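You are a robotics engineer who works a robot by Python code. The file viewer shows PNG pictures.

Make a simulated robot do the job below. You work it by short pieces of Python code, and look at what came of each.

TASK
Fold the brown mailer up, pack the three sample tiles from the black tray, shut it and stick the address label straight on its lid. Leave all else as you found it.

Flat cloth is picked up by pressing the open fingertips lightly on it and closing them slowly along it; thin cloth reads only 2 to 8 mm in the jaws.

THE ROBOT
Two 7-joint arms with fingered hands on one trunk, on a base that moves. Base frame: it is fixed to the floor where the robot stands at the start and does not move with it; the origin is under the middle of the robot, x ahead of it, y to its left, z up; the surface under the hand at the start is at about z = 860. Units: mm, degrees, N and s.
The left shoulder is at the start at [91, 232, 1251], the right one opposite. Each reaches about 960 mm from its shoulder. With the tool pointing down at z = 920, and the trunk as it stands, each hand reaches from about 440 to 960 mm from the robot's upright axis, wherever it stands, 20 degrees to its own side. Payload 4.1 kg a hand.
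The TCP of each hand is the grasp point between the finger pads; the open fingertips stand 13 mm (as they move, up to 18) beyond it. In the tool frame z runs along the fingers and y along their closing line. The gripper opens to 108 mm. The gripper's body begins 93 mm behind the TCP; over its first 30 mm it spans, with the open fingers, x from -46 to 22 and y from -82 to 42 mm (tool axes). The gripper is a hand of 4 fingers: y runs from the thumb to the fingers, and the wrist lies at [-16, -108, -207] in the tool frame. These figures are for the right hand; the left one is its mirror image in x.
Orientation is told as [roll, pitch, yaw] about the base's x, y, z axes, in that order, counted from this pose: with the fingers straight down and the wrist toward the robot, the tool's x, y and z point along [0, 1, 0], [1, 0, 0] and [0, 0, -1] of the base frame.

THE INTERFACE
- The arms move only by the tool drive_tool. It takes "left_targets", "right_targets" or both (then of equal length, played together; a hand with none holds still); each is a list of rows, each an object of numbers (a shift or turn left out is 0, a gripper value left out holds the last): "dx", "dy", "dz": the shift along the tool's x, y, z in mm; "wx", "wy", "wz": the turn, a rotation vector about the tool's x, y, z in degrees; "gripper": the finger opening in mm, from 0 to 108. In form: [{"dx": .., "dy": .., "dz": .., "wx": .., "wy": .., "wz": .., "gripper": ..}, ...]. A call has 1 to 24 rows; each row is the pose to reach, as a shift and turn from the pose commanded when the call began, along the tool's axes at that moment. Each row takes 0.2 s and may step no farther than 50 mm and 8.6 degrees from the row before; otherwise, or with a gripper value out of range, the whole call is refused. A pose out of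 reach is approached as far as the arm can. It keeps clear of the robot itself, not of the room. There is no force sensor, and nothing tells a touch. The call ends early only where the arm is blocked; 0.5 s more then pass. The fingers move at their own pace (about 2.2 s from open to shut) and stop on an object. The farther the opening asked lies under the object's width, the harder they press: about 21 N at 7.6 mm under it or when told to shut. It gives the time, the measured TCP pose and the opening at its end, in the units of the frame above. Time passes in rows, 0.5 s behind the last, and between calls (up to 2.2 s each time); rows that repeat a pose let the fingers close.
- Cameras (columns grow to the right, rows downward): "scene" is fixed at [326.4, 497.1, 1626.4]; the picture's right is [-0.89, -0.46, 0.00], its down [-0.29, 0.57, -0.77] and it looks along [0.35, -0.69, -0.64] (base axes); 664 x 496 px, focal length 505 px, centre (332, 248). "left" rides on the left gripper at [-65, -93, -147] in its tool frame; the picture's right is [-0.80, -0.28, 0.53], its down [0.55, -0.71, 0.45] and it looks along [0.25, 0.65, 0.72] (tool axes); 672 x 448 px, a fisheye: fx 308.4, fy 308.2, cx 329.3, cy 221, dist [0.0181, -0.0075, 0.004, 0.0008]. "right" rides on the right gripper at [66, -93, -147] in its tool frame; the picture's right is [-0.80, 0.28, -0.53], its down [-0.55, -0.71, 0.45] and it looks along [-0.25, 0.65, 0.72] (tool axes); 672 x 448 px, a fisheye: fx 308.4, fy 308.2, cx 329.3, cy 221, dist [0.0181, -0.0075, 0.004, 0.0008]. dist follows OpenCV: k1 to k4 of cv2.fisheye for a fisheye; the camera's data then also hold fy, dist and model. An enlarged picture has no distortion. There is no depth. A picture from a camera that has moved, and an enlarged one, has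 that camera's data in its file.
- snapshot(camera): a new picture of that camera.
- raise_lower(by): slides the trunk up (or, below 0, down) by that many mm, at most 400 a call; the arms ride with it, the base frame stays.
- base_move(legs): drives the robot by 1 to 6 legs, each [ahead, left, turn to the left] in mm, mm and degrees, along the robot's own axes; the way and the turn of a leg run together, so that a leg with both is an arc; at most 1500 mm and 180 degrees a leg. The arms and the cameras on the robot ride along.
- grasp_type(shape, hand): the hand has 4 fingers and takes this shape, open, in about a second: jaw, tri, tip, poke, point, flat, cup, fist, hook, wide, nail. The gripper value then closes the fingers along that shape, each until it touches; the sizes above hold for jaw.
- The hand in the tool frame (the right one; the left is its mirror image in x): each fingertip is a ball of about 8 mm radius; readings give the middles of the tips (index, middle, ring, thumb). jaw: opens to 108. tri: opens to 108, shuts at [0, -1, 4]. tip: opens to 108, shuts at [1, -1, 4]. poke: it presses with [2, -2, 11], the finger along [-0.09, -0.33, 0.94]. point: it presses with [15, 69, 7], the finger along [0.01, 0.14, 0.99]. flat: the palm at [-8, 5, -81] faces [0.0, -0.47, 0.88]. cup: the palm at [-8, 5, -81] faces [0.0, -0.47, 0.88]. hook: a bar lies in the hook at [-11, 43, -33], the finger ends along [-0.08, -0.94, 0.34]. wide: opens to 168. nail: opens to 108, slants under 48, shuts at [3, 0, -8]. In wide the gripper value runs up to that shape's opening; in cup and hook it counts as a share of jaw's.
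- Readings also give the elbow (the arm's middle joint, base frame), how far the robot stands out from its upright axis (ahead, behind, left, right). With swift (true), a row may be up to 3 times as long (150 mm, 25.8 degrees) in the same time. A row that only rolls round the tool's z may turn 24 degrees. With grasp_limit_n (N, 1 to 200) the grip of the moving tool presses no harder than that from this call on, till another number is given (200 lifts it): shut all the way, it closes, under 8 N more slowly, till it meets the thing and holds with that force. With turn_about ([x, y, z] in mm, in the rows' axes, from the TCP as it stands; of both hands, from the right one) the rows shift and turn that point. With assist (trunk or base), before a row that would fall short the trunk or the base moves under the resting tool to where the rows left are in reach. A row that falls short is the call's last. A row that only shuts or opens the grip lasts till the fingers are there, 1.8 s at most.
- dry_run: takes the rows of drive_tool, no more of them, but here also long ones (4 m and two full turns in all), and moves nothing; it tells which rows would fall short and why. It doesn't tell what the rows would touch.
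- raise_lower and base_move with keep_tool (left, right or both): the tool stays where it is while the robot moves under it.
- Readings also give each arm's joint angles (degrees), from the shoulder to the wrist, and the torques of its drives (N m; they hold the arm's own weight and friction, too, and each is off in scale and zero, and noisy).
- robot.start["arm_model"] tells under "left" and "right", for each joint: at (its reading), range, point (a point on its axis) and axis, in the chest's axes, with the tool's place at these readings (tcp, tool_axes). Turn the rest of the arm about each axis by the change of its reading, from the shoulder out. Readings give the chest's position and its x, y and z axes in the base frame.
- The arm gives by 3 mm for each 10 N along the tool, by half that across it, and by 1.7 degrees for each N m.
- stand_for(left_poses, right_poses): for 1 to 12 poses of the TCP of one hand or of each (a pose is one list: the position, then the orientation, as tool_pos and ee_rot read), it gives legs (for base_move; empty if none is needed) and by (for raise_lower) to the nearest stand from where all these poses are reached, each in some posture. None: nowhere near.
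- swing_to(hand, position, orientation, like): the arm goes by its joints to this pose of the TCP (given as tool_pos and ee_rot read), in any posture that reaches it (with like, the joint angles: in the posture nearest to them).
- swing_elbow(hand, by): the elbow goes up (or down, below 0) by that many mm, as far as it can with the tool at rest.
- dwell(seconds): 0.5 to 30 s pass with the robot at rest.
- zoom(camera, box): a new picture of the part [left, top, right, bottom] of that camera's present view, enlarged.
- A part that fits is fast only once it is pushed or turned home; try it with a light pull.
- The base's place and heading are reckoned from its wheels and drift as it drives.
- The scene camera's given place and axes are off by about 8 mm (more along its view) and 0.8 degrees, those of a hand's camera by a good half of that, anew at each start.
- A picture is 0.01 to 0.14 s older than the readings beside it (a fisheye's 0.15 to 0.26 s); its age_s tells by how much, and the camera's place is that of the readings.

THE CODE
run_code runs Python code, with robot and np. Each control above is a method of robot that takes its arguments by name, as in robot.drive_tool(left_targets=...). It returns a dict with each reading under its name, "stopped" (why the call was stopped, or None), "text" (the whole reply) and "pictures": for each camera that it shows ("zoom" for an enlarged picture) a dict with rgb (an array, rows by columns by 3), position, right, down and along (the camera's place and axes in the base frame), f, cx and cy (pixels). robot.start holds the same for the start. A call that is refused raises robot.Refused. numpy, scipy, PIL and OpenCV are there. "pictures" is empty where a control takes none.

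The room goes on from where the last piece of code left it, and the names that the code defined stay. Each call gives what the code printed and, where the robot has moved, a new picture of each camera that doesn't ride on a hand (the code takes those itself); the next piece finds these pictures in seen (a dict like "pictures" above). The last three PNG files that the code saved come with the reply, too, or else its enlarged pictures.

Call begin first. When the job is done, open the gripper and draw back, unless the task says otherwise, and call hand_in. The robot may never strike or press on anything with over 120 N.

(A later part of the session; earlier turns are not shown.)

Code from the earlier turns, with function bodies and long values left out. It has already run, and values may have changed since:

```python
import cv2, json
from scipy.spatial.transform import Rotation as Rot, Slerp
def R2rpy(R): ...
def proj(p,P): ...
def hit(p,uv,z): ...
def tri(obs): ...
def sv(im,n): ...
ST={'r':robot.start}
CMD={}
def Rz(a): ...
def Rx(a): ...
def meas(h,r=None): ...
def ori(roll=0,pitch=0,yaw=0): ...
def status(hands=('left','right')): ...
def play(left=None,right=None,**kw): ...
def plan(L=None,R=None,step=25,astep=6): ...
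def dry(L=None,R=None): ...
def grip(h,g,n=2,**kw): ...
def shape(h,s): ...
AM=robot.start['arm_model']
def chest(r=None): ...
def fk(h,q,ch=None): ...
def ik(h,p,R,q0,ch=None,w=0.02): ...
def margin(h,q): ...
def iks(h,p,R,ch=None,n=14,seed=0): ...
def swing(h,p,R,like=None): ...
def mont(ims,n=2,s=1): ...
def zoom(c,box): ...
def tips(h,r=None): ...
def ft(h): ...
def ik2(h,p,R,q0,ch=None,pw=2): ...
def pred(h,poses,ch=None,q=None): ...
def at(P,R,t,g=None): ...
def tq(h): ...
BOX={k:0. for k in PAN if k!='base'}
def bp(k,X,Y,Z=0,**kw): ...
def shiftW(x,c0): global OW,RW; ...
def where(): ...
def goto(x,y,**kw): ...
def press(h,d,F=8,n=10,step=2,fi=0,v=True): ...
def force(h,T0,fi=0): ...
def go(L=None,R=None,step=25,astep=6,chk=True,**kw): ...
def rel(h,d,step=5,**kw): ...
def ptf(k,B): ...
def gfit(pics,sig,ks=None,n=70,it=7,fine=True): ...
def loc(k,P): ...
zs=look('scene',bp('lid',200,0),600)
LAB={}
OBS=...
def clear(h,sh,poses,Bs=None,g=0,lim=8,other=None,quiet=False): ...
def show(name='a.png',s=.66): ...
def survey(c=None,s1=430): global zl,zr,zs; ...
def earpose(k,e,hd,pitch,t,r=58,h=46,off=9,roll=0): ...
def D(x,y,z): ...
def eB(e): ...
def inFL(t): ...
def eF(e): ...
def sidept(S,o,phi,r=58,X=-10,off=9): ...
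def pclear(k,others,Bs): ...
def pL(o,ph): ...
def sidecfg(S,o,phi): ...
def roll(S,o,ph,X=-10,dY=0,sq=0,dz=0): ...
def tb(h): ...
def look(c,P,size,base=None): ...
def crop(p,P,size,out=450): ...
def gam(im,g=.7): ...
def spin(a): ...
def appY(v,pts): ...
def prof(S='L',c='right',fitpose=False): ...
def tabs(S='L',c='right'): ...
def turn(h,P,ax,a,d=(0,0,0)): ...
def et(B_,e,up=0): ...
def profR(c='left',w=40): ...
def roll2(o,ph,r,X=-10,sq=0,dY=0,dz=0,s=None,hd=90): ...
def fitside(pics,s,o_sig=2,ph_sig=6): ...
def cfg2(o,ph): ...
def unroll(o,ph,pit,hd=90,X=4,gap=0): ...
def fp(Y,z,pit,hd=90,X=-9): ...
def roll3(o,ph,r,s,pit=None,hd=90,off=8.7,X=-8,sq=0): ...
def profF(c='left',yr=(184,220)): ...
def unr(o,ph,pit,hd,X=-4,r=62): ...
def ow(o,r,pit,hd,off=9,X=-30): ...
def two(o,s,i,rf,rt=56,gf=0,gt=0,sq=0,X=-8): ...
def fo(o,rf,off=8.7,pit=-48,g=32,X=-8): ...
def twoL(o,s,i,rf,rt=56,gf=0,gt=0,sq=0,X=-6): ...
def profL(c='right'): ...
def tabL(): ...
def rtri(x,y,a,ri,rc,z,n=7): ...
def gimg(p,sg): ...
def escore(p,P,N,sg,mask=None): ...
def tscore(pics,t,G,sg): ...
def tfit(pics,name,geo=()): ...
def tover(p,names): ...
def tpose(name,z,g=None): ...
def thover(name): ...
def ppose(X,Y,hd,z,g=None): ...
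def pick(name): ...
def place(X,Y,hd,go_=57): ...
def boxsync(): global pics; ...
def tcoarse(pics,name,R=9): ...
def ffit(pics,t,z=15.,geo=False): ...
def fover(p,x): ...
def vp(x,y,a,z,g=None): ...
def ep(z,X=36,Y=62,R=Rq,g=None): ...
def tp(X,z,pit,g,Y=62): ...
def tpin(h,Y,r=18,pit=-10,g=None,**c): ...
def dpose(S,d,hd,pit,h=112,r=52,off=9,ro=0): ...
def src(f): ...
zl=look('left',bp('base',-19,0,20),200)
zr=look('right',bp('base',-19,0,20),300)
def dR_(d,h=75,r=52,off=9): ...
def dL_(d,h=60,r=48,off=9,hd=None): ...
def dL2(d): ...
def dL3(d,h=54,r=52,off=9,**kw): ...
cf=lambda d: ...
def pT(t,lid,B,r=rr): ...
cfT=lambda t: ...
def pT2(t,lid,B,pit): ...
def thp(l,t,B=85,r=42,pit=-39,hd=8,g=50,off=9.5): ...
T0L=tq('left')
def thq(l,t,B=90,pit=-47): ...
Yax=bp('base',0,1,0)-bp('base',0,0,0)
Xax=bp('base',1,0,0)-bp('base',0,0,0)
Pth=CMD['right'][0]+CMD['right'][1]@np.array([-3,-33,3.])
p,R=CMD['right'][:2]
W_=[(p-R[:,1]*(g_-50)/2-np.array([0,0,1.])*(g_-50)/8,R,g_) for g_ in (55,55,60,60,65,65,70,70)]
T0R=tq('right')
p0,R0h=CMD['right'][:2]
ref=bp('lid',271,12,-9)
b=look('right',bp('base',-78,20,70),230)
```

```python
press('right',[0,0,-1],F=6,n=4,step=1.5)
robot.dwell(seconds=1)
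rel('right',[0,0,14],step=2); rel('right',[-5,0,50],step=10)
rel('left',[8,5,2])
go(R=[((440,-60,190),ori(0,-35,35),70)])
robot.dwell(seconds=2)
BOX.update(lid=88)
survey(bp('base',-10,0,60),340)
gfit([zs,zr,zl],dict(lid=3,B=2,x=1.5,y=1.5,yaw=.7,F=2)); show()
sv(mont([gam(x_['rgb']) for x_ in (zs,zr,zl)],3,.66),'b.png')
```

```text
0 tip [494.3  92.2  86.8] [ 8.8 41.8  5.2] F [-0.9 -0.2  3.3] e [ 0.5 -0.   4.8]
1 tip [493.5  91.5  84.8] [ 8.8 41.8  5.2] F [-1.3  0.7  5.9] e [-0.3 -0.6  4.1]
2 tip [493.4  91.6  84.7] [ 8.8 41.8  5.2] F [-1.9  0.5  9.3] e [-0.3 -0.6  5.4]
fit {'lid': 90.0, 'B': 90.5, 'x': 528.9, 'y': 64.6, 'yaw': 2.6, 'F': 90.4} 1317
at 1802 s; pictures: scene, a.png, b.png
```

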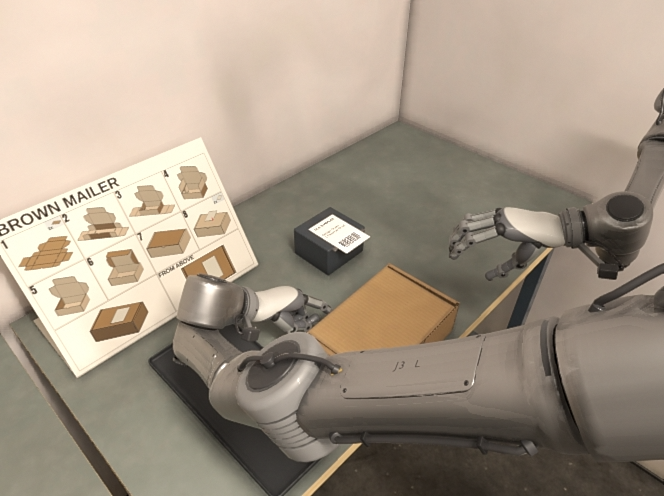

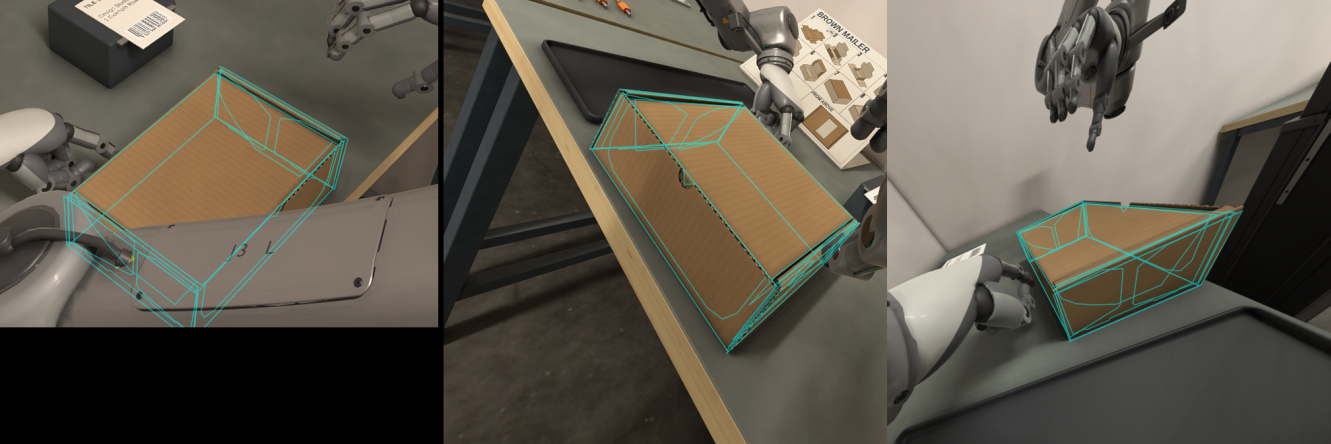

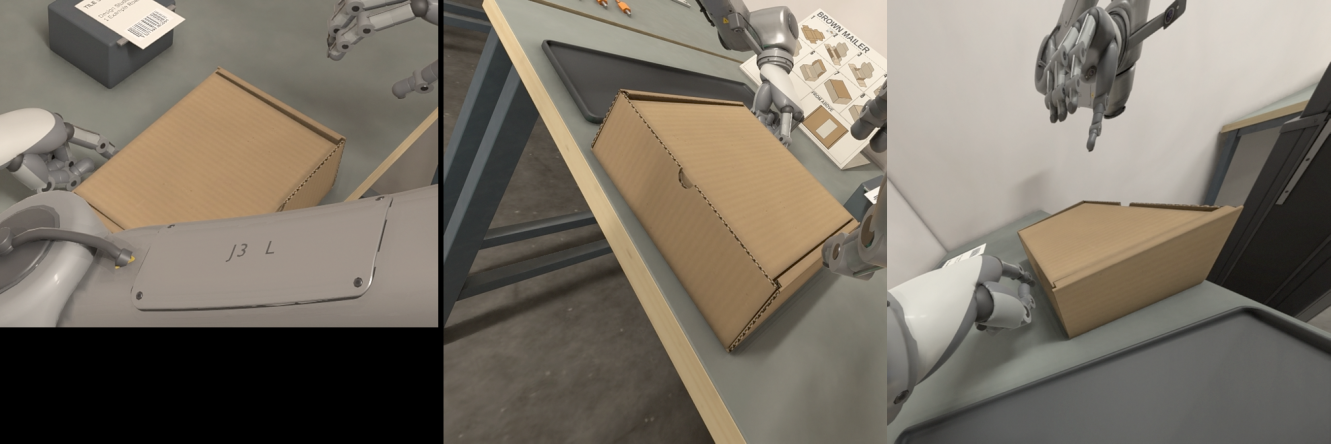

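```python
p,R=CMD['left'][:2]
go(L=[(p+[5,90,45],R),(p+[-20,170,150],ori(-8,-15,-75)),((520,330,230),ori(0,-25,-50))],step=20)
go(R=[((590,-130,200),ori(0,-35,20),70)])
status()
robot.dwell(seconds=.5)
a=zoom('scene',[150,190,260,310]) if False else None
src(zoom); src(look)
zc1=look('scene',np.array([900,200,100.]),260)
z1=look('scene',np.array([760,-60,70.]),200); z2=look('right',np.array([760,-60,70.]),220); z3=look('left',np.array([760,-60,60.]),220)
sv(zc1['rgb'],'a.png'); sv(mont([x_['rgb'] for x_ in (z1,z2,z3) if x_ is not None],3,.8),'b.png')
```

```text
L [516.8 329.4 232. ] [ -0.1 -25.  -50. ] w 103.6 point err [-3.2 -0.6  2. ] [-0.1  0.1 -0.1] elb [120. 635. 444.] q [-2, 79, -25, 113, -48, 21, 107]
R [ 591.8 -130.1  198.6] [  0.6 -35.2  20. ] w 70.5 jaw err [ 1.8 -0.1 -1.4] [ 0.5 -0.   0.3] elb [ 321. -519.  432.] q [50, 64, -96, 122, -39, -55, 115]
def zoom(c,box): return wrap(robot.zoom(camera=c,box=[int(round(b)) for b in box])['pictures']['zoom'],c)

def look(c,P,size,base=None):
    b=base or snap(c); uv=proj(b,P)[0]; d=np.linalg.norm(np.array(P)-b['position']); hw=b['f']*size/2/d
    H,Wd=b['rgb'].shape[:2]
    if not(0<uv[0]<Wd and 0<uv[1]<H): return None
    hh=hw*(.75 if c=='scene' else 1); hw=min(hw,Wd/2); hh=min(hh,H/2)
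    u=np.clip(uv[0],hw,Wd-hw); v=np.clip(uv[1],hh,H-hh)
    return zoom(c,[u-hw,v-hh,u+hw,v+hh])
at 1810 s; pictures: scene, a.png, b.png
```

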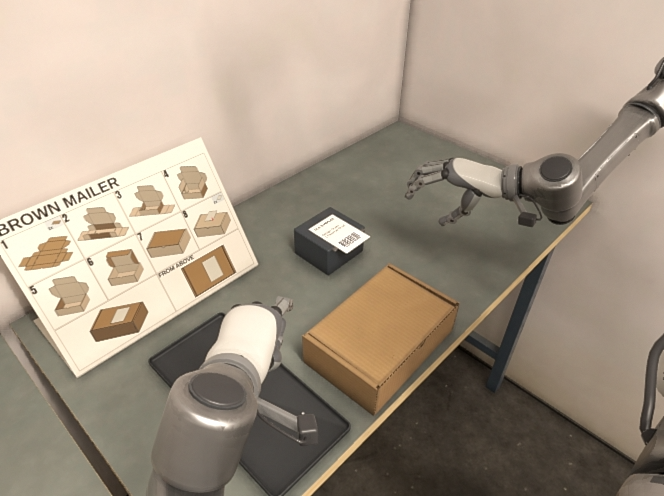

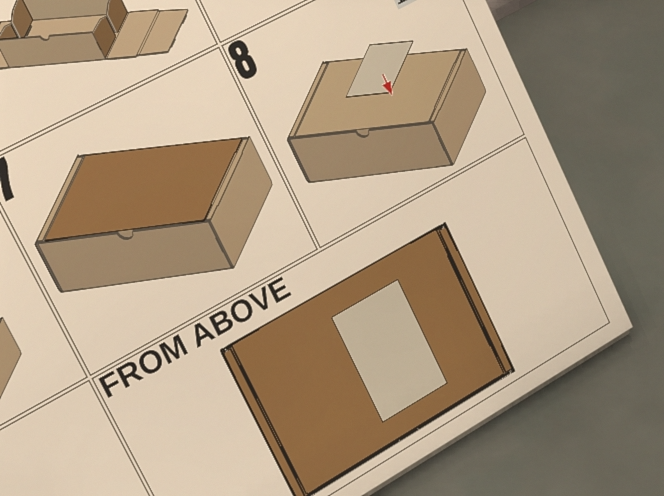

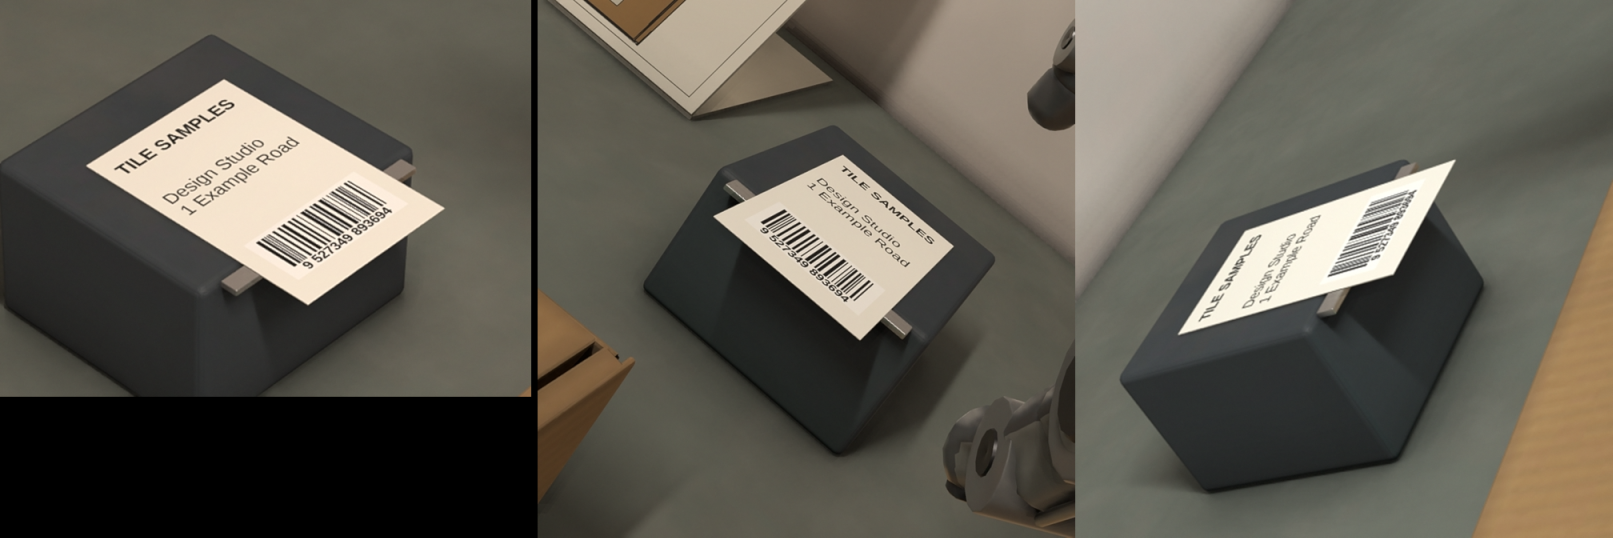

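```python
zc=zoom('scene',[165,238,255,305]); sv(zc['rgb'],'a.png')
zc2=zoom('scene',[75,290,165,357]); sv(zc2['rgb'],'b.png')
zc3=zoom('scene',[0,130,270,380]); sv(zc3['rgb'],'c.png')
```

```text
at 1810 s; pictures: a.png, b.png, c.png
```

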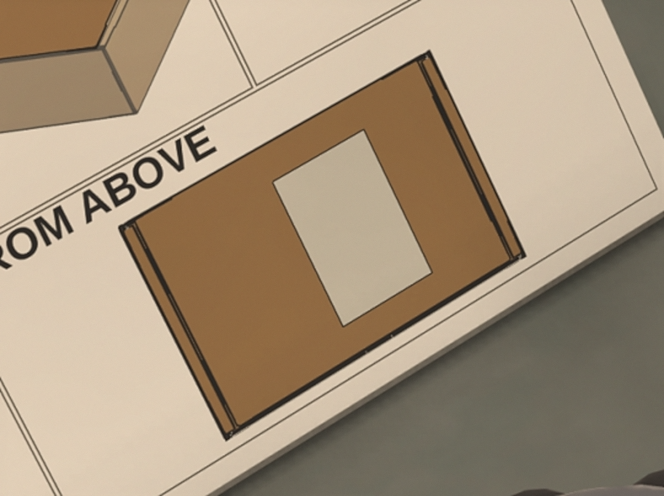

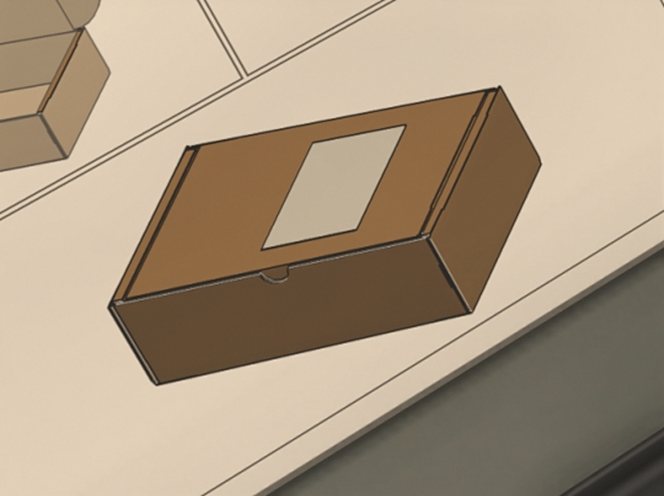

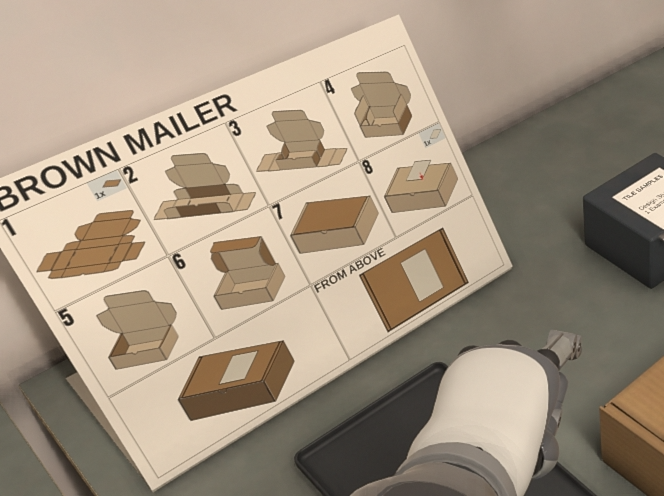

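```python
src_=np.float32([[119.5,226.5],[430,50.5],[525,256.5],[226.5,439.5]])
dst=np.float32([[82.3,127],[82.3,-127],[-82.3,-127],[-82.3,127]])
Hc=cv2.getPerspectiveTransform(src_,dst)
lab=np.float32([[[273.5,182.5],[364,129.5],[431.5,272],[343,326.5]]])
q_=cv2.perspectiveTransform(lab,Hc)[0]; print(q_.round(1),q_.mean(0).round(1))
M=np.array([[0,-3,420],[-3,0,280],[0,0,1.]])@Hc
sv(cv2.warpPerspective(zc['rgb'],M,(840,560)),'a.png')
src_=np.float32([[187,146],[500,86.5],[428,236],[108.5,305]])
Hc2=cv2.getPerspectiveTransform(src_,dst)
q_=cv2.perspectiveTransform(np.float32([[[313,142.5],[406,125],[357,229],[261.5,250]]]),Hc2)[0]; print(q_.round(1),q_.mean(0).round(1))
```

```text
[[ 56.2  17.8]
 [ 56.8 -57.7]
 [-56.1 -57.9]
 [-56.7  17.9]] [  0. -20.]
[[ 58.2  19.5]
 [ 57.6 -56.7]
 [-55.4 -58. ]
 [-56.3  18.6]] [  1.  -19.2]
at 1810 s; pictures: a.png
```

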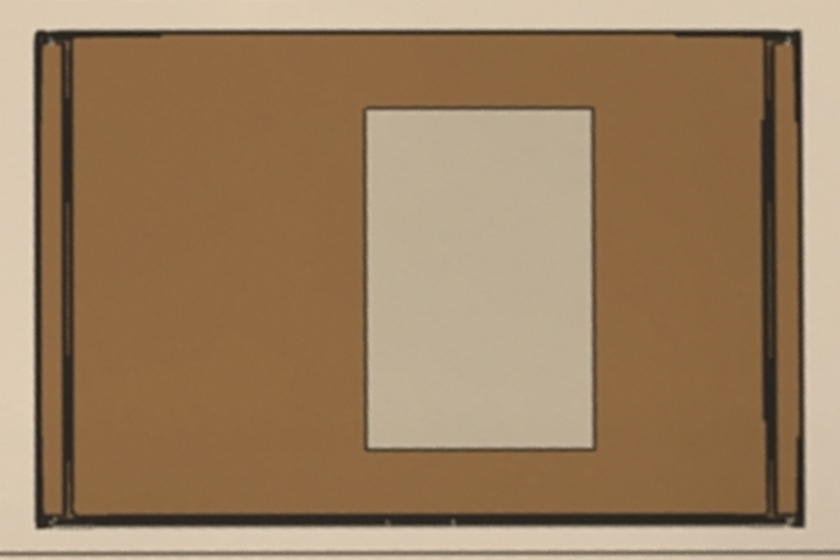

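```python
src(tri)
def labquad(p,seed,thr=None):
    g=p['rgb'].astype(float).mean(2); thr=thr or 150
    m=(g>thr).astype(np.uint8); m=cv2.morphologyEx(m,cv2.MORPH_OPEN,np.ones((2,2),np.uint8))
    cs,_=cv2.findContours(m,cv2.RETR_EXTERNAL,cv2.CHAIN_APPROX_NONE); uv=proj(p,seed)[0]
    c=max(cs,key=lambda c:cv2.pointPolygonTest(c,tuple(map(float,uv)),True))
    return c[:,0].astype(float)
def refq(c,Q):
    # fit 4 lines to contour c near quad Q
    for it,tol in enumerate((12,4,2)):
        Ls=[]
        for i in range(4):
            a,b=Q[i],Q[(i+1)%4]; d=(b-a)/np.linalg.norm(b-a); n=np.array([-d[1],d[0]]); t=(c-a)@d/np.linalg.norm(b-a)
            P=c[(abs((c-a)@n)<tol)&(t>.06)&(t<.94)]; m=P.mean(0); dd=np.linalg.svd(P-m)[2][0]; Ls.append((m,dd))
        Qn=[]
        for i in range(4):
            (m1,d1),(m2,d2)=Ls[i-1],Ls[i]; s=np.linalg.solve(np.c_[d1,-d2],m2-m1); Qn.append(m1+d1*s[0])
        Q=np.array(Qn)
    return Q
print(LAB)
Q0={'s':np.array([[385,381],[556,260],[280,99],[108,205]],float),'r':np.array([[892-672,270],[1077-672,424],[1192-672,308],[1054-672,194]],float),'l':np.array([[1743-1344,343],[1819-1344,200],[1557-1344,288],[1473-1344,418]],float)}
QS={}
for k,p in zip('srl',(z1,z2,z3)):
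    c=labquad(p,np.array([770,-60,75.])); QS[k]=refq(c,Q0[k]); print(k,QS[k].round(1).tolist(),[hit(p,q,75.3).round(1).tolist() for q in QS[k]] if True else '')
sv(z2['rgb'],'a.png')
```

```text
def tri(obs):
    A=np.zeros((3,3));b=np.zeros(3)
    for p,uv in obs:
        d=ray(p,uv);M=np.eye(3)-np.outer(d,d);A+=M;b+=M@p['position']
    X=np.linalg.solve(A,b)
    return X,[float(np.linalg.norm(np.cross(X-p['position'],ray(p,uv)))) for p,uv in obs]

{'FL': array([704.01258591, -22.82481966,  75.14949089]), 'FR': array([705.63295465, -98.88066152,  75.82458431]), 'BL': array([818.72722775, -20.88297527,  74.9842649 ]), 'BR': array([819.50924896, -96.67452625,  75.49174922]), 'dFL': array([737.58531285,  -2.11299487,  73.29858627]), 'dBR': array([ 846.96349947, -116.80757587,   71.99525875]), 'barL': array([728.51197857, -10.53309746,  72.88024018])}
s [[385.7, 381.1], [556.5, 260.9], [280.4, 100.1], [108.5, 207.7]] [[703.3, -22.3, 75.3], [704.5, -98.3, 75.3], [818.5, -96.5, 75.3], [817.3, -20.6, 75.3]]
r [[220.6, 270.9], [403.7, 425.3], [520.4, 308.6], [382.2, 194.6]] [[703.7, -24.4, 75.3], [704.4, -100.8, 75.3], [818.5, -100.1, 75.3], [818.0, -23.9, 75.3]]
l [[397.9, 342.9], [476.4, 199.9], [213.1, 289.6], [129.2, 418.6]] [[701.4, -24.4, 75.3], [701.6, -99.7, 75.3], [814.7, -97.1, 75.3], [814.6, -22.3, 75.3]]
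at 1810 s; pictures: a.png
```

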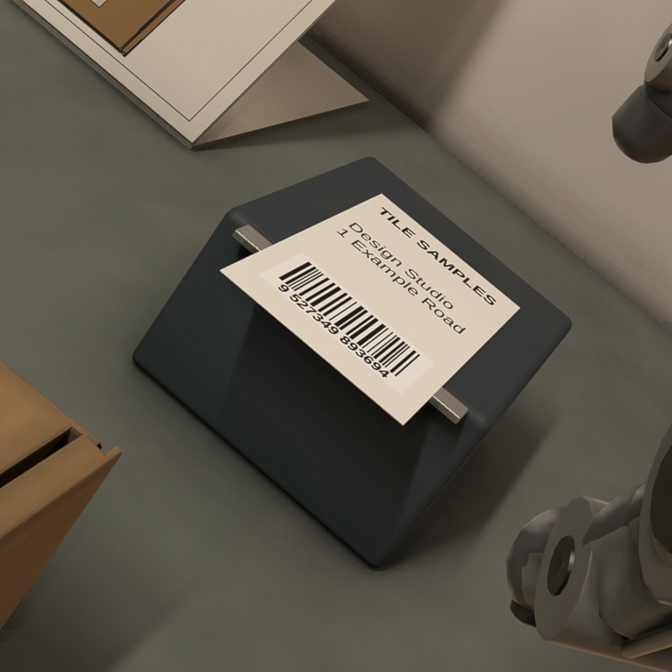

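```python
for i in range(4):
    X_,e_=tri([(z1,QS['s'][i]),(z2,QS['r'][i]),(z3,QS['l'][i])]); print(X_.round(1),np.round(e_,1))
print('bar',hit(z2,(233,234),74).round(1),hit(z2,(458,417),74).round(1),hit(z2,(468,410),74).round(1), 'disp front bottom',hit(z2,(133,357),0).round(1),hit(z2,(375,568),0).round(1))
def Rlab(tau,sig,yaw=0,ro=0):
    R=ori(0,-(90-tau),0); Q=Rot.from_rotvec(R[:,1]*np.radians(sig)).as_matrix(); return Rz(yaw)@Rx(ro)@Q@R
OBS['disp']=([738,-120,0],[851,1,74]); OBS['bar']=([728,-112,69],[738,-10,74]); OBS.pop('label',None)
BOX.update(tuck=90)
PG=np.array([714,-62.,75.3])
for tau,sig,yaw in [(28,30,0),(28,40,0),(32,35,0),(32,45,0),(28,20,15),(26,0,35)]:
    R=Rlab(tau,sig,yaw); P_=at(PG,R,(0,-1,3.5))
    print(tau,sig,yaw,R2rpy(R).round(),'y',R[:,1].round(2),'z',R[:,2].round(2))
    pred('right',[P_]); clear('right','jaw',[P_],g=2,lim=30); clear('right','jaw',[P_],g=30,lim=14)
sv(z2['rgb'],'a.png')
```

```text
[703.1 -24.1  75. ] [1.5 0.7 1.5]
[ 704.1 -100.4   74.7] [1.6 0.8 1.7]
[819.3 -99.7  73.9] [1.7 1.  1.8]
[818.1 -23.4  74.2] [1.7 1.  1.6]
bar [725.9 -12.9  74. ] [ 729.4 -111.4   74. ] [ 736.5 -112.3   74. ] disp front bottom [739.2  -2.6   0. ] [ 739.3 -120.8    0. ]
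28 30 0 [ 30. -62.  -0.] y [ 0.47 -0.    0.88] z [ 0.76  0.5  -0.41]
r [712. -64.  78.] [ 30. -62.  -0.] e 9.6 q [40, 33, -85, 62, -90, -57, 172] m 0 elb [ 347. -375.  282.] wr [ 503. -172.   71.]
r jaw bar/r3 -5@0; oR/cam -2@0; bar/m3 0@0; sR/cam 1@0; disp/r3 3@0; iR/cam 4@0; eFR/cam 4@0; bar/r2 8@0; bar/t3 8@0; disp/m3 9@0; bar/i3 9@0; dR/cam 11@0; table/wrist 11@0; lid/cam 11@0; eBR/cam 13@0; disp/r2 14@0; bar/m2 16@0; disp/i3 18@0; disp/t3 18@0; disp/m2 23@0; bar/i2 25@0; bar/t2 29@0
r jaw oR/cam -2@0; sR/cam 1@0; iR/cam 4@0; eFR/cam 4@0; bar/r3 8@0; disp/r3 8@0; bar/m3 10@0; dR/cam 11@0; table/wrist 11@0; lid/cam 11@0; disp/m3 12@0; eBR/cam 13@0
28 40 0 [ 40. -62.   0.] y [ 0.47 -0.    0.88] z [ 0.68  0.64 -0.36]
r [712. -64.  77.] [ 40. -62.   0.] e 36.7 q [40, 35, -85, 65, -90, -54, 172] m 0 elb [ 348. -385.  290.] wr [ 502. -177.   83.]
r jaw bar/r3 -7@0; disp/r3 -1@0; bar/m3 -1@0; table/wrist -0@0; bar/r2 4@0; disp/m3 7@0; disp/r2 8@0; bar/t3 8@0; bar/i3 11@0; bar/m2 13@0; disp/t3 18@0; disp/i3 19@0; disp/m2 20@0; bar/r1 23@0; bar/i2 25@0; oR/cam 27@0; bar/t2 27@0; sR/cam 28@0; disp/r1 29@0
r jaw table/wrist -0@0; bar/r3 6@0; disp/r3 6@0; bar/m3 10@0; disp/m3 11@0
32 35 0 [ 35. -58.   0.] y [ 0.53 -0.    0.85] z [ 0.69  0.57 -0.43]
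r [712. -64.  78.] [ 35. -58.   0.] e 20.6 q [39, 36, -81, 66, -90, -50, 172] m 0 elb [ 341. -388.  285.] wr [ 504. -176.   89.]
r jaw bar/r3 -7@0; bar/m3 -1@0; disp/r3 1@0; bar/r2 4@0; disp/m3 8@0; bar/t3 9@0; bar/i3 9@0; disp/r2 10@0; sR/cam 12@0; oR/cam 12@0; bar/m2 14@0; disp/i3 18@0; iR/cam 18@0; disp/t3 19@0; table/wrist 19@0; disp/m2 21@0; eFR/cam 21@0; bar/i2 24@0; dR/cam 24@0; lid/cam 24@0; bar/r1 26@0; bar/t2 28@0; eBR/cam 29@0
r jaw bar/r3 5@0; disp/r3 5@0; bar/m3 9@0; disp/m3 10@0; sR/cam 12@0; oR/cam 12@0
32 45 0 [ 45. -58.  -0.] y [0.53 0.   0.85] z [ 0.6   0.71 -0.37]
r [712. -64.  77.] [ 45. -58.  -0.] e 48.2 q [39, 37, -80, 69, -90, -47, 172] m 0 elb [ 339. -396.  290.] wr [ 503. -178.  101.]
r jaw bar/r3 -8@0; disp/r3 -3@0; bar/m3 -2@0; bar/r2 1@0; disp/r2 4@0; table/wrist 5@0; disp/m3 6@0; bar/t3 8@0; bar/i3 11@0; bar/m2 11@0; disp/m2 17@0; disp/t3 18@0; bar/r1 19@0; disp/i3 19@0; bar/i2 24@0; disp/r1 24@0; bar/t2 26@0
r jaw disp/r3 3@0; bar/r3 3@0; table/wrist 5@0; bar/m3 8@0; disp/m3 9@0; bar/r2 12@0; disp/r2 13@0
28 20 15 [ 20. -62.  15.] y [0.45 0.12 0.88] z [ 0.71  0.55 -0.44]
r [712. -64.  78.] [ 20. -62.  15.] e 15.0 q [44, 36, -91, 63, -90, -56, 172] m 0 elb [ 365. -383.  307.] wr [ 512. -189.   82.]
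r jaw bar/r3 -3@0; bar/m3 0@0; disp/r3 2@0; bar/t3 8@0; disp/m3 8@0; bar/r2 9@0; bar/i3 10@0; disp/r2 13@0; bar/m2 16@0; disp/t3 18@0; disp/i3 19@0; oR/cam 19@0; table/wrist 19@0; sR/cam 20@0; disp/m2 23@0; eFR/cam 24@0; iR/cam 24@0; bar/i2 25@0; bar/t2 27@0
r jaw bar/r3 10@0; disp/r3 10@0; bar/m3 11@0; disp/m3 13@0
26 0 35 [  0. -64.  35.] y [0.36 0.25 0.9 ] z [ 0.74  0.52 -0.44]
r [712. -64.  78.] [  0. -64.  35.] e 7.8 q [50, 35, -101, 59, -90, -61, 172] m 0 elb [ 388. -373.  328.] wr [ 523. -203.   76.]
r jaw bar/m3 2@0; bar/r3 2@0; disp/r3 5@0; bar/t3 7@0; disp/m3 9@0; bar/i3 10@0; bar/r2 14@0; disp/t3 17@0; disp/r2 18@0; bar/m2 18@0; disp/i3 19@0; table/wrist 19@0; disp/m2 25@0; bar/i2 26@0; bar/t2 27@0; oR/cam 27@0
r jaw bar/m3 13@0
at 1810 s; pictures: a.png
```

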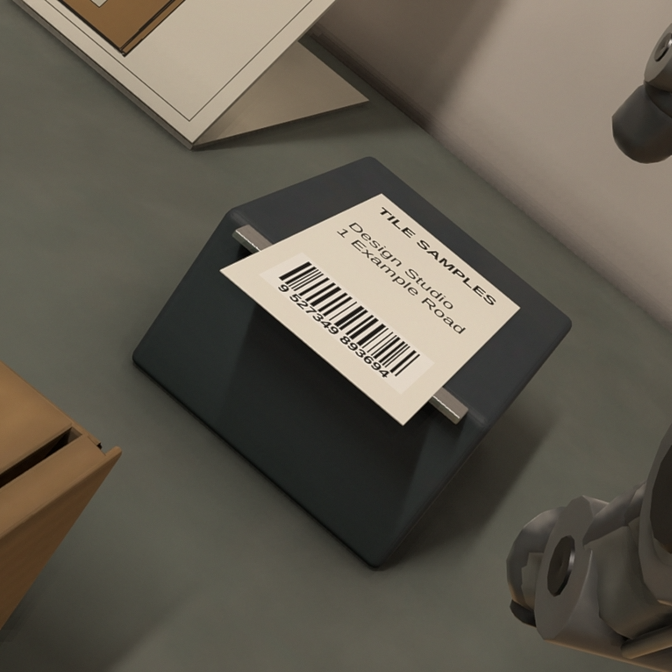

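```python
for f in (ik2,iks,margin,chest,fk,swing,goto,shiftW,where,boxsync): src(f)
print([ (j.get('range')) for j in AM['right']['joints']] if 'joints' in AM['right'] else AM['right'])
sv(z2['rgb'],'a.png')
```

```text
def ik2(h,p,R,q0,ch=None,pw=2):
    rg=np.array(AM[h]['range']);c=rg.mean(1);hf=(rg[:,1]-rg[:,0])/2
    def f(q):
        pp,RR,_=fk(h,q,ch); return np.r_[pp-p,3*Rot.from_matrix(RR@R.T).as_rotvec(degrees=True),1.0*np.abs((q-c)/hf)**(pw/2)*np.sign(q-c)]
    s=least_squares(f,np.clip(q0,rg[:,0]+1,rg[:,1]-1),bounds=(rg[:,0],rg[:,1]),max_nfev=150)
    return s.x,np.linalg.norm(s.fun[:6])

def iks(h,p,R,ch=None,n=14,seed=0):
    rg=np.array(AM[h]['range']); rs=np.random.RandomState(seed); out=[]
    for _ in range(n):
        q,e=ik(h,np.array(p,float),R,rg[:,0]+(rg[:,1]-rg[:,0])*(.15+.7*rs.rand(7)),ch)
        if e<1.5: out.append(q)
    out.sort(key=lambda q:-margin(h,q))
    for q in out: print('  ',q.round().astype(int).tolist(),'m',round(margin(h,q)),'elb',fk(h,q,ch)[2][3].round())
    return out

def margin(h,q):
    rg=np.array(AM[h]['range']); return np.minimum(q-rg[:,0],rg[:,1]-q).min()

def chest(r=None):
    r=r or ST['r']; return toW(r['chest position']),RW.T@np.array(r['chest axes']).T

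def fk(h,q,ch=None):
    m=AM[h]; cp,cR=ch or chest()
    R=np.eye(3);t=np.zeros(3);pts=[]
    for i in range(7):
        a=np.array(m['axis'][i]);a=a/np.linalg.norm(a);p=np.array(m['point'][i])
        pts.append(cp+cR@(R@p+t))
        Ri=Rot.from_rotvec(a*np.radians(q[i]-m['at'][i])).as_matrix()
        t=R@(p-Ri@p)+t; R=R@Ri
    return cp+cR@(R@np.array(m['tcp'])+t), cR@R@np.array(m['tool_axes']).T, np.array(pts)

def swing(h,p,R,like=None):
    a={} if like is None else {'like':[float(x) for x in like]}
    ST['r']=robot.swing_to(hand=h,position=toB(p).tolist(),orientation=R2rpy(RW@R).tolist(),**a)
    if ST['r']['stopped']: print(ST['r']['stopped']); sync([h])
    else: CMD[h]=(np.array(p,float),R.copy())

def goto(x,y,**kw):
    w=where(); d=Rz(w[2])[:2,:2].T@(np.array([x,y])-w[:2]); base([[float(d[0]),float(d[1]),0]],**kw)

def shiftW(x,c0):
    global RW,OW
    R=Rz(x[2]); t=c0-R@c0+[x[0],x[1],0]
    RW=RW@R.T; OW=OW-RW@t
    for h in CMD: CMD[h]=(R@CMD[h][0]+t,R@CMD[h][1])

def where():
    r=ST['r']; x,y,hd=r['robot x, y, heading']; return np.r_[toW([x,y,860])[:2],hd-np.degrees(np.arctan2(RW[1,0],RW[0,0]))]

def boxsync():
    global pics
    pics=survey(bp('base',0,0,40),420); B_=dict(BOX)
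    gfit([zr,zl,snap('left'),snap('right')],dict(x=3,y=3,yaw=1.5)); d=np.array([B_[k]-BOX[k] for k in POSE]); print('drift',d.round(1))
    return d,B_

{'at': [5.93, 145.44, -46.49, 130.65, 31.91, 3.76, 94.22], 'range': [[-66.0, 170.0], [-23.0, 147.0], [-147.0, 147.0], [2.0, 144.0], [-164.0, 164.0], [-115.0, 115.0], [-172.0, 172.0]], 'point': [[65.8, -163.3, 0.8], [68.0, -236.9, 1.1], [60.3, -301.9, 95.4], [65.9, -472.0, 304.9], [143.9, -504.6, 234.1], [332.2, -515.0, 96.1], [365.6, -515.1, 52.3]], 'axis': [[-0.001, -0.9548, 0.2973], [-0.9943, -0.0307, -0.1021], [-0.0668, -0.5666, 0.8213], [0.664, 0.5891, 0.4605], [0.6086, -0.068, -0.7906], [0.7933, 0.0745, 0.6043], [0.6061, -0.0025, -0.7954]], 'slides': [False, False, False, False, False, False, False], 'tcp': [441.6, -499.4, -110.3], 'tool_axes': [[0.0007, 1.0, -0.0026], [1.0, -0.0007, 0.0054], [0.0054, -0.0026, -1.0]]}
at 1810 s; pictures: a.png
```

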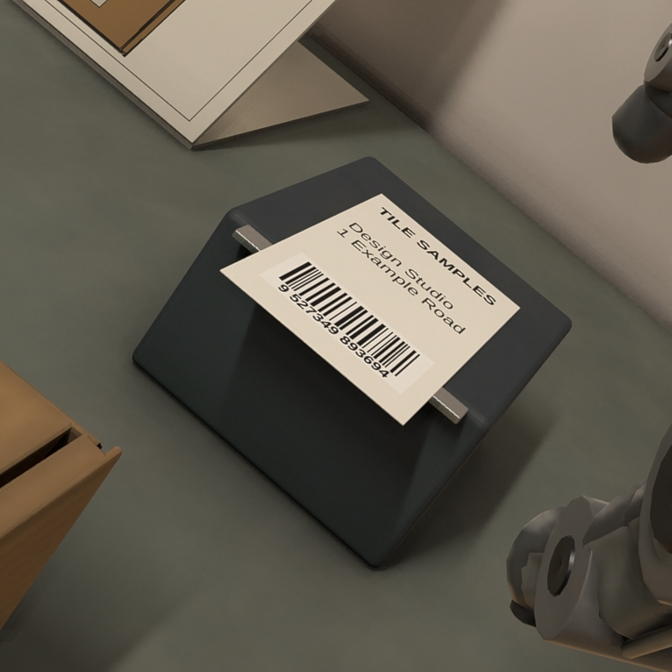

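```python
cp,cR=chest(); print(cp,where())
for tau,yaw,dz,dx in [(32,0,0,0),(32,30,0,0),(32,30,-150,0),(32,30,-150,-100),(32,0,-150,-100)]:
    R=ori(0,-(90-tau),yaw); P_=at(PG,R,(0,-1,3.5)); print(tau,yaw,dz,dx)
    iks('right',P_[0],R,(cp+[dx,0,dz],cR),n=8)
sv(z2['rgb'],'a.png')
```

```text
[ 28.77507793  24.01244374 527.7       ] [21.24423253 24.84693016 -0.91957137]
32 0 0 0
   [36, 26, -81, 69, -64, -68, 130] m 42 elb [ 331. -335.  247.]
   [18, 15, -44, 67, -95, -44, 125] m 38 elb [ 235. -288.  178.]
   [4, -21, -3, 85, 28, 7, -48] m 2 elb [147. -77. 174.]
   [5, -23, -1, 81, 8, 10, -31] m 0 elb [151. -64. 180.]
   [5, -23, -1, 81, 8, 10, -31] m 0 elb [151. -64. 180.]
32 30 0 0
   [13, 19, -35, 85, 47, 10, -24] m 42 elb [ 209. -316.  177.]
   [11, 12, -29, 77, 6, 14, 11] m 35 elb [ 198. -278.  164.]
   [11, 9, -24, 73, -12, 17, 24] m 32 elb [ 194. -258.  160.]
   [10, -11, 12, 88, 79, -40, -88] m 12 elb [ 184. -145.  162.]
   [47, 37, -93, 65, -89, -52, 166] m 6 elb [ 373. -389.  322.]
   [21, 28, -36, 71, -156, -20, -168] m 4 elb [ 259. -369.  217.]
   [22, 29, -39, 70, -150, -22, -172] m 0 elb [ 265. -373.  222.]
32 30 -150 0
   [14, 20, -29, 95, -31, -3, 56] m 43 elb [ 218. -326.   32.]
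   [13, 17, -27, 101, 3, -9, 19] m 40 elb [ 208. -308.   24.]
   [12, 14, -24, 104, 15, -13, 4] m 37 elb [ 203. -294.   19.]
   [11, 9, -18, 107, 31, -19, -16] m 32 elb [ 195. -264.   11.]
   [44, 49, -75, 90, -78, -37, 144] m 28 elb [ 348. -455.  210.]
   [21, 33, -26, 95, -149, 3, -172] m 0 elb [ 255. -400.   83.]
   [21, 34, -26, 98, -164, 6, -156] m 0 elb [ 257. -406.   87.]
32 30 -150 -100
   [27, 17, -27, 82, 10, -3, 17] m 40 elb [ 197. -296.   61.]
   [26, 16, -26, 84, 16, -4, 11] m 39 elb [ 196. -294.   60.]
   [27, 16, -26, 75, -24, 4, 50] m 39 elb [ 199. -292.   61.]
   [25, 12, -18, 89, 42, -13, -21] m 35 elb [ 188. -270.   50.]
   [58, 43, -85, 69, -84, -36, 166] m 6 elb [ 314. -403.  252.]
   [36, 33, -34, 76, -160, -3, -154] m 4 elb [ 244. -383.  135.]
   [38, 34, -39, 73, -138, -9, -172] m 0 elb [ 251. -387.  145.]
32 0 -150 -100
   [48, 31, -74, 77, -49, -61, 116] m 54 elb [ 293. -346.  166.]
   [30, 15, -38, 74, -70, -38, 99] m 38 elb [ 214. -277.   67.]
   [25, 4, -22, 73, -81, -26, 93] m 27 elb [ 183. -220.   43.]
   [23, -1, -14, 73, -86, -20, 91] m 22 elb [ 172. -191.   37.]
at 1810 s; pictures: a.png
```

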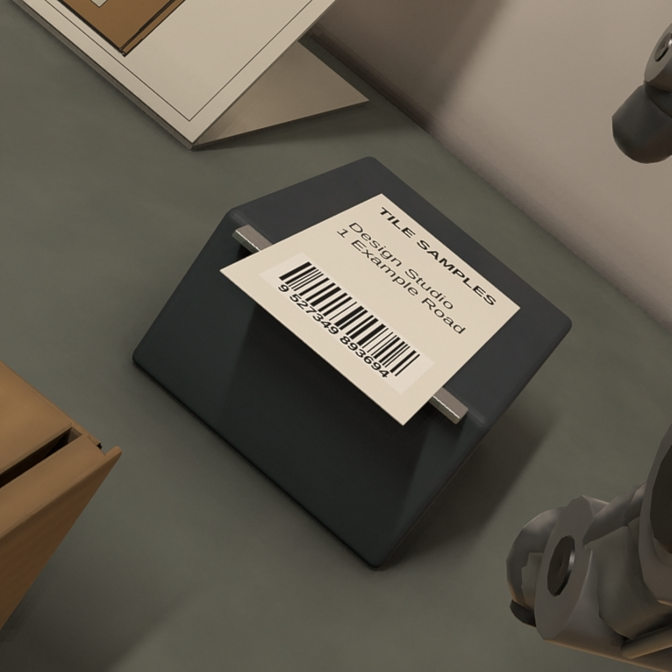

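```python
RP=Rlab(32,15,18); print(R2rpy(RP).round(1),'y',RP[:,1].round(2),'z',RP[:,2].round(2))
tP=(0,-1,3.5)
P_=at(PG,RP,tP); qf=np.array([47,37,-93,65,91,52,-14.])
PL_=at(bp('base',-46,-20,80+45),Rz(BOX['yaw'])@RP,tP)
PS_=(np.array([620,-170,230.]),RP)
qS=pred('right',[PS_],q=qf); pred('right',[P_,(P_[0]+[0,0,120],RP),PL_,(PL_[0]-[0,0,28],PL_[1])],q=qS)
clear('right','jaw',[P_],g=2,lim=40); clear('right','jaw',[P_],g=30,lim=14)
clear('right','jaw',[PL_,(PL_[0]-[0,0,28],PL_[1])],g=2,lim=25)
q0=np.array(ST['r']['right_joint angles']); Ws=[]
for s_ in np.linspace(0,1,11):
    p,R,pts=fk('right',q0+(qS-q0)*s_); Ws.append((p,R)); print(p.round(),pts[3].round())
clear('right','jaw',Ws,g=70,lim=60)
sv(z2['rgb'],'a.png')
```

```text
[ 15. -58.  18.] y [0.5  0.16 0.85] z [ 0.7   0.5  -0.51]
r [ 620. -170.  230.] [ 15. -58.  18.] e 0.0 q [19, 63, -47, 124, 119, 29, -57] m 20 elb [ 206. -539.  357.] wr [ 429. -305.  242.]
r [712. -64.  78.] [ 15. -58.  18.] e 0.0 q [13, 16, -33, 80, 25, 14, 4] m 39 elb [ 206. -299.  171.] wr [ 521. -198.   90.]
r [712. -64. 198.] [ 15. -58.  18.] e 0.0 q [12, 16, -27, 95, -2, -2, 30] m 39 elb [ 203. -305.  171.] wr [ 521. -198.  210.]
r [482.  41. 129.] [ 15. -58.  21.] e 0.0 q [-19, 5, -39, 110, -12, 5, 14] m 28 elb [ -15. -226.  159.] wr [ 297. -102.  141.]
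r [482.  41. 101.] [ 15. -58.  21.] e 0.0 q [-19, 6, -39, 106, -5, 8, 6] m 29 elb [ -12. -228.  158.] wr [ 297. -102.  113.]
r jaw bar/r3 -2@0; bar/m3 0@0; disp/r3 2@0; disp/m3 8@0; bar/t3 8@0; bar/i3 9@0; bar/r2 11@0; disp/r2 14@0; sR/cam 14@0; oR/cam 14@0; bar/m2 16@0; disp/i3 18@0; disp/t3 18@0; iR/cam 20@0; disp/m2 23@0; eFR/cam 23@0; bar/i2 25@0; dR/cam 26@0; lid/cam 26@0; bar/t2 28@0; eBR/cam 31@0; disp/i2 32@0; bar/r1 34@0; disp/t2 38@0; table/wrist 38@0; disp/r1 39@0
r jaw bar/r3 10@0; disp/r3 10@0; bar/m3 10@0; disp/m3 12@0
r jaw lid/t3 6@1; lid/t2 9@1; F/t2 9@1; tuck/t2 11@1; F/t3 11@1; tuck/t3 12@1; lid/r3 15@1; lid/m3 16@1; F/t1 18@1; lid/i3 19@1; lid/t1 20@1; tuck/t1 20@1
[ 590. -127.  200.] [ 322. -514.  434.]
[ 579. -133.  160.] [ 313. -517.  424.]
[ 559. -130.  134.] [ 303. -519.  414.]
[ 538. -119.  123.] [ 293. -522.  404.]
[ 523. -103.  126.] [ 282. -525.  396.]
[517. -88. 142.] [ 271. -527.  388.]
[523. -78. 166.] [ 259. -530.  380.]
[541. -80. 193.] [ 246. -532.  373.]
[567. -95. 216.] [ 233. -535.  367.]
[ 596. -126.  230.] [ 220. -537.  362.]
[ 620. -170.  230.] [ 206. -539.  357.]
r jaw oR/i3 43@3; sR/i3 43@3; oR/m3 43@4; sR/m3 43@4; iR/i3 44@4; iR/m3 44@4; lid/i3 48@4; dR/i3 48@4; sR/r3 49@4; oR/r3 49@4; lid/m3 50@4; dR/m3 50@4; iR/r3 52@4; eBR/i3 53@3; eBR/m3 54@4; lid/r3 58@4; dR/r3 58@4; eBR/r3 59@4; sR/t3 60@5; oR/t3 60@5
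at 1810 s; pictures: a.png
```

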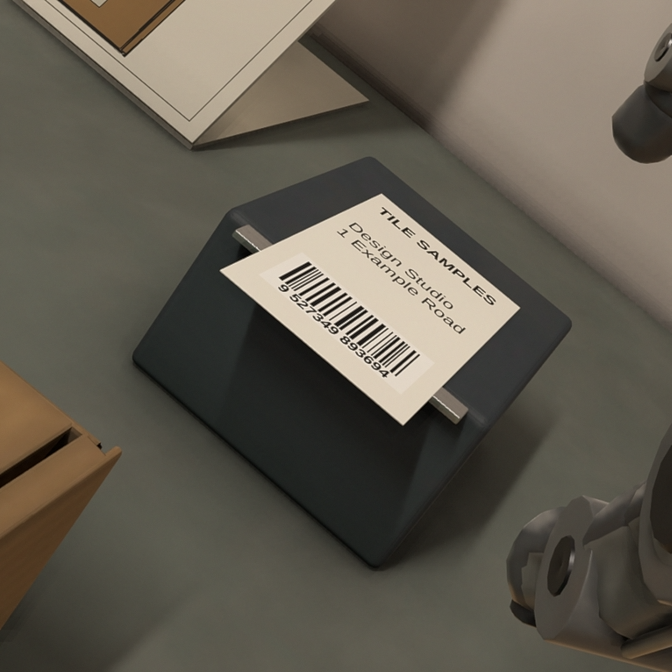

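```python
go(R=[((640,-170,270),ori(0,-38,20),30)]); status(('right',))
PS_=(np.array([660,-150,270.]),RP)
qS=pred('right',[PS_],q=qf)
q0=np.array(ST['r']['right_joint angles']); qS=np.array([45,60,-85,105,88,50,-25.]); qS,e=ik('right',PS_[0],RP,qS); print(qS.round(),e)
Ws=[]
for s_ in np.linspace(0,1,11):
    p,R,pts=fk('right',q0+(qS-q0)*s_); Ws.append((p,R)); print(p.round(),pts[3].round())
w=clear('right','jaw',Ws,g=30,lim=60)
if not w and min(fk('right',q0+(qS-q0)*s_)[2][3][1] for s_ in np.linspace(0,1,11))>-575:
    swing('right',PS_[0],RP,like=qS); status(('right',))
    print(dry(R=[(P_[0]+[-60,-30,60],RP),(P_[0]+[-40,-15,10],RP),P_,(P_[0]+[10,0,100],RP),(PL_[0]+[0,0,40],PL_[1]),(PL_[0]-[0,0,28],PL_[1])])['text'][:500])
sv(look('scene',np.array([560,-150,200.]),600)['rgb'],'a.png')
```

```text
R [ 641.9 -173.2  269.7] [  0.  -38.1  20.4] w 32.1 jaw err [ 1.9 -3.2 -0.3] [ 0.  -0.1  0.4] elb [ 306. -540.  490.] q [55, 72, -91, 121, -35, -45, 118]
r [ 660. -150.  270.] [ 15. -58.  18.] e 0.0 q [31, 64, -53, 123, 131, 31, -61] m 21 elb [ 261. -535.  389.] wr [ 469. -285.  282.]
[ 56.  68. -87. 124. 124.  51. -44.] 0.016682291988748276
[ 640. -172.  273.] [ 307. -539.  492.]
[ 623. -167.  231.] [ 309. -538.  491.]
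[ 597. -154.  205.] [ 311. -537.  490.]
[ 572. -135.  195.] [ 312. -535.  488.]
[ 553. -113.  200.] [ 314. -534.  487.]
[546. -92. 218.] [ 316. -532.  486.]
[552. -78. 241.] [ 318. -531.  485.]
[571. -74. 264.] [ 320. -530.  483.]
[601. -85. 280.] [ 322. -528.  482.]
[ 634. -110.  283.] [ 324. -527.  481.]
[ 660. -150.  270.] [ 325. -525.  480.]
r jaw clear
R [ 659.6 -150.6  270.4] [ 15.  -57.9  18. ] w 31.1 jaw err [-0.4 -0.6  0.4] [-0.   0.1 -0. ] elb [ 318. -530.  473.] q [53, 68, -84, 124, 123, 50, -46]
every row is in reach
right fingertips at the last pose, as now bent (base frame): [[486.0, -87.0, 979.0], [491.0, -105.0, 977.0], [493.0, -122.0, 976.0], [463.0, -98.0, 939.0]]
at 1814 s; pictures: scene, a.png
```

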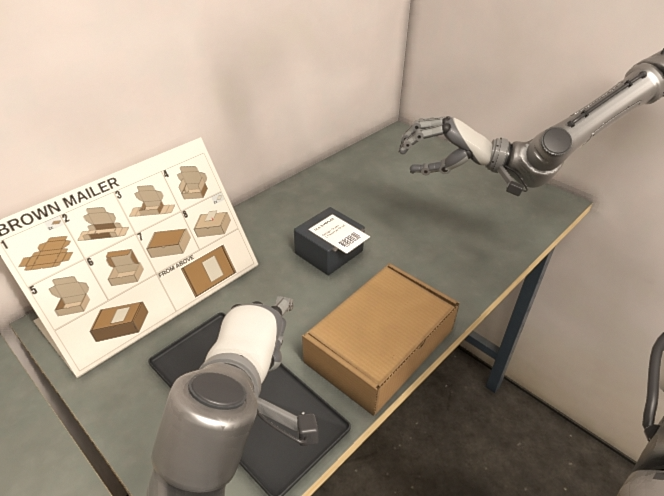

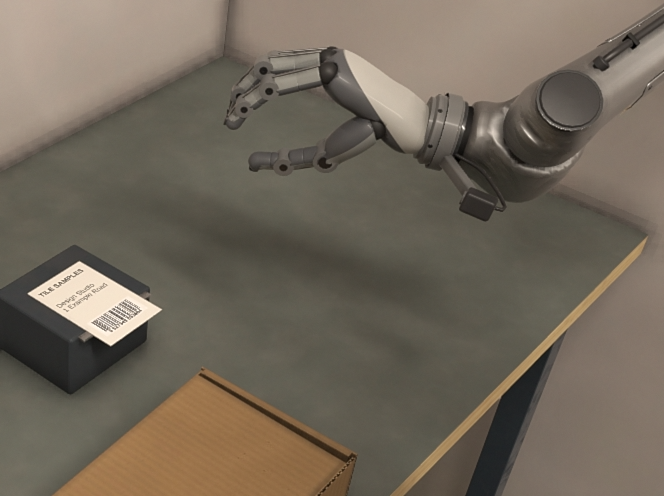

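```python
shape('right','tri'); grip('right',0,n=3); print('tri shut',ft('right').tolist()); grip('right',28,n=3); print('tri 28',ft('right').tolist())
shape('left','jaw')
go(L=[((690,170,150),ori(0,-30,-75),10)])
appr=RP[:,2].copy(); appr[2]=0; appr/=np.linalg.norm(appr)
PA=(P_[0]-appr*45+[0,0,0],RP,28)
path=[(PA[0]+[0,-15,70],RP,28),(PA[0]+[0,0,25],RP,28)]
P=plan(R=path+[PA]); clear('right','jaw',P['right'],g=28,lim=22)
go(R=path,step=15); status()
robot.dwell(seconds=.5)
zs=look('scene',np.array([580,-130,60.]),480); zl=look('left',np.array([600,-130,60.]),480)
sv(mont([zs['rgb'],zl['rgb']],2,1),'a.png')
```

```text
tri shut [[11.1, 2.6, 4.2], [-10.7, -1.3, 1.5], [-27.6, -6.9, -63.9], [2.2, -2.0, 1.6]]
tri 28 [[8.9, 21.0, 3.9], [-9.8, 21.0, 3.8], [-27.0, -7.3, -60.6], [-0.7, -23.1, 2.9]]
r jaw clear
L [688.8 169.8 149.7] [ -0.  -30.1 -75. ] w 8.4 jaw err [-1.2 -0.2 -0.3] [-0.1 -0.  -0. ] elb [337. 478. 317.] q [36, 43, -45, 66, -49, 51, 89]
R [677.2 -89.8 101. ] [ 14.9 -58.2  18.1] w 29.8 tri err [ 1.7 -0.1 -1.9] [ 0.  -0.2 -0. ] elb [ 346. -446.  340.] q [44, 46, -88, 99, 107, 54, -39]
at 1829 s; pictures: scene, a.png
```

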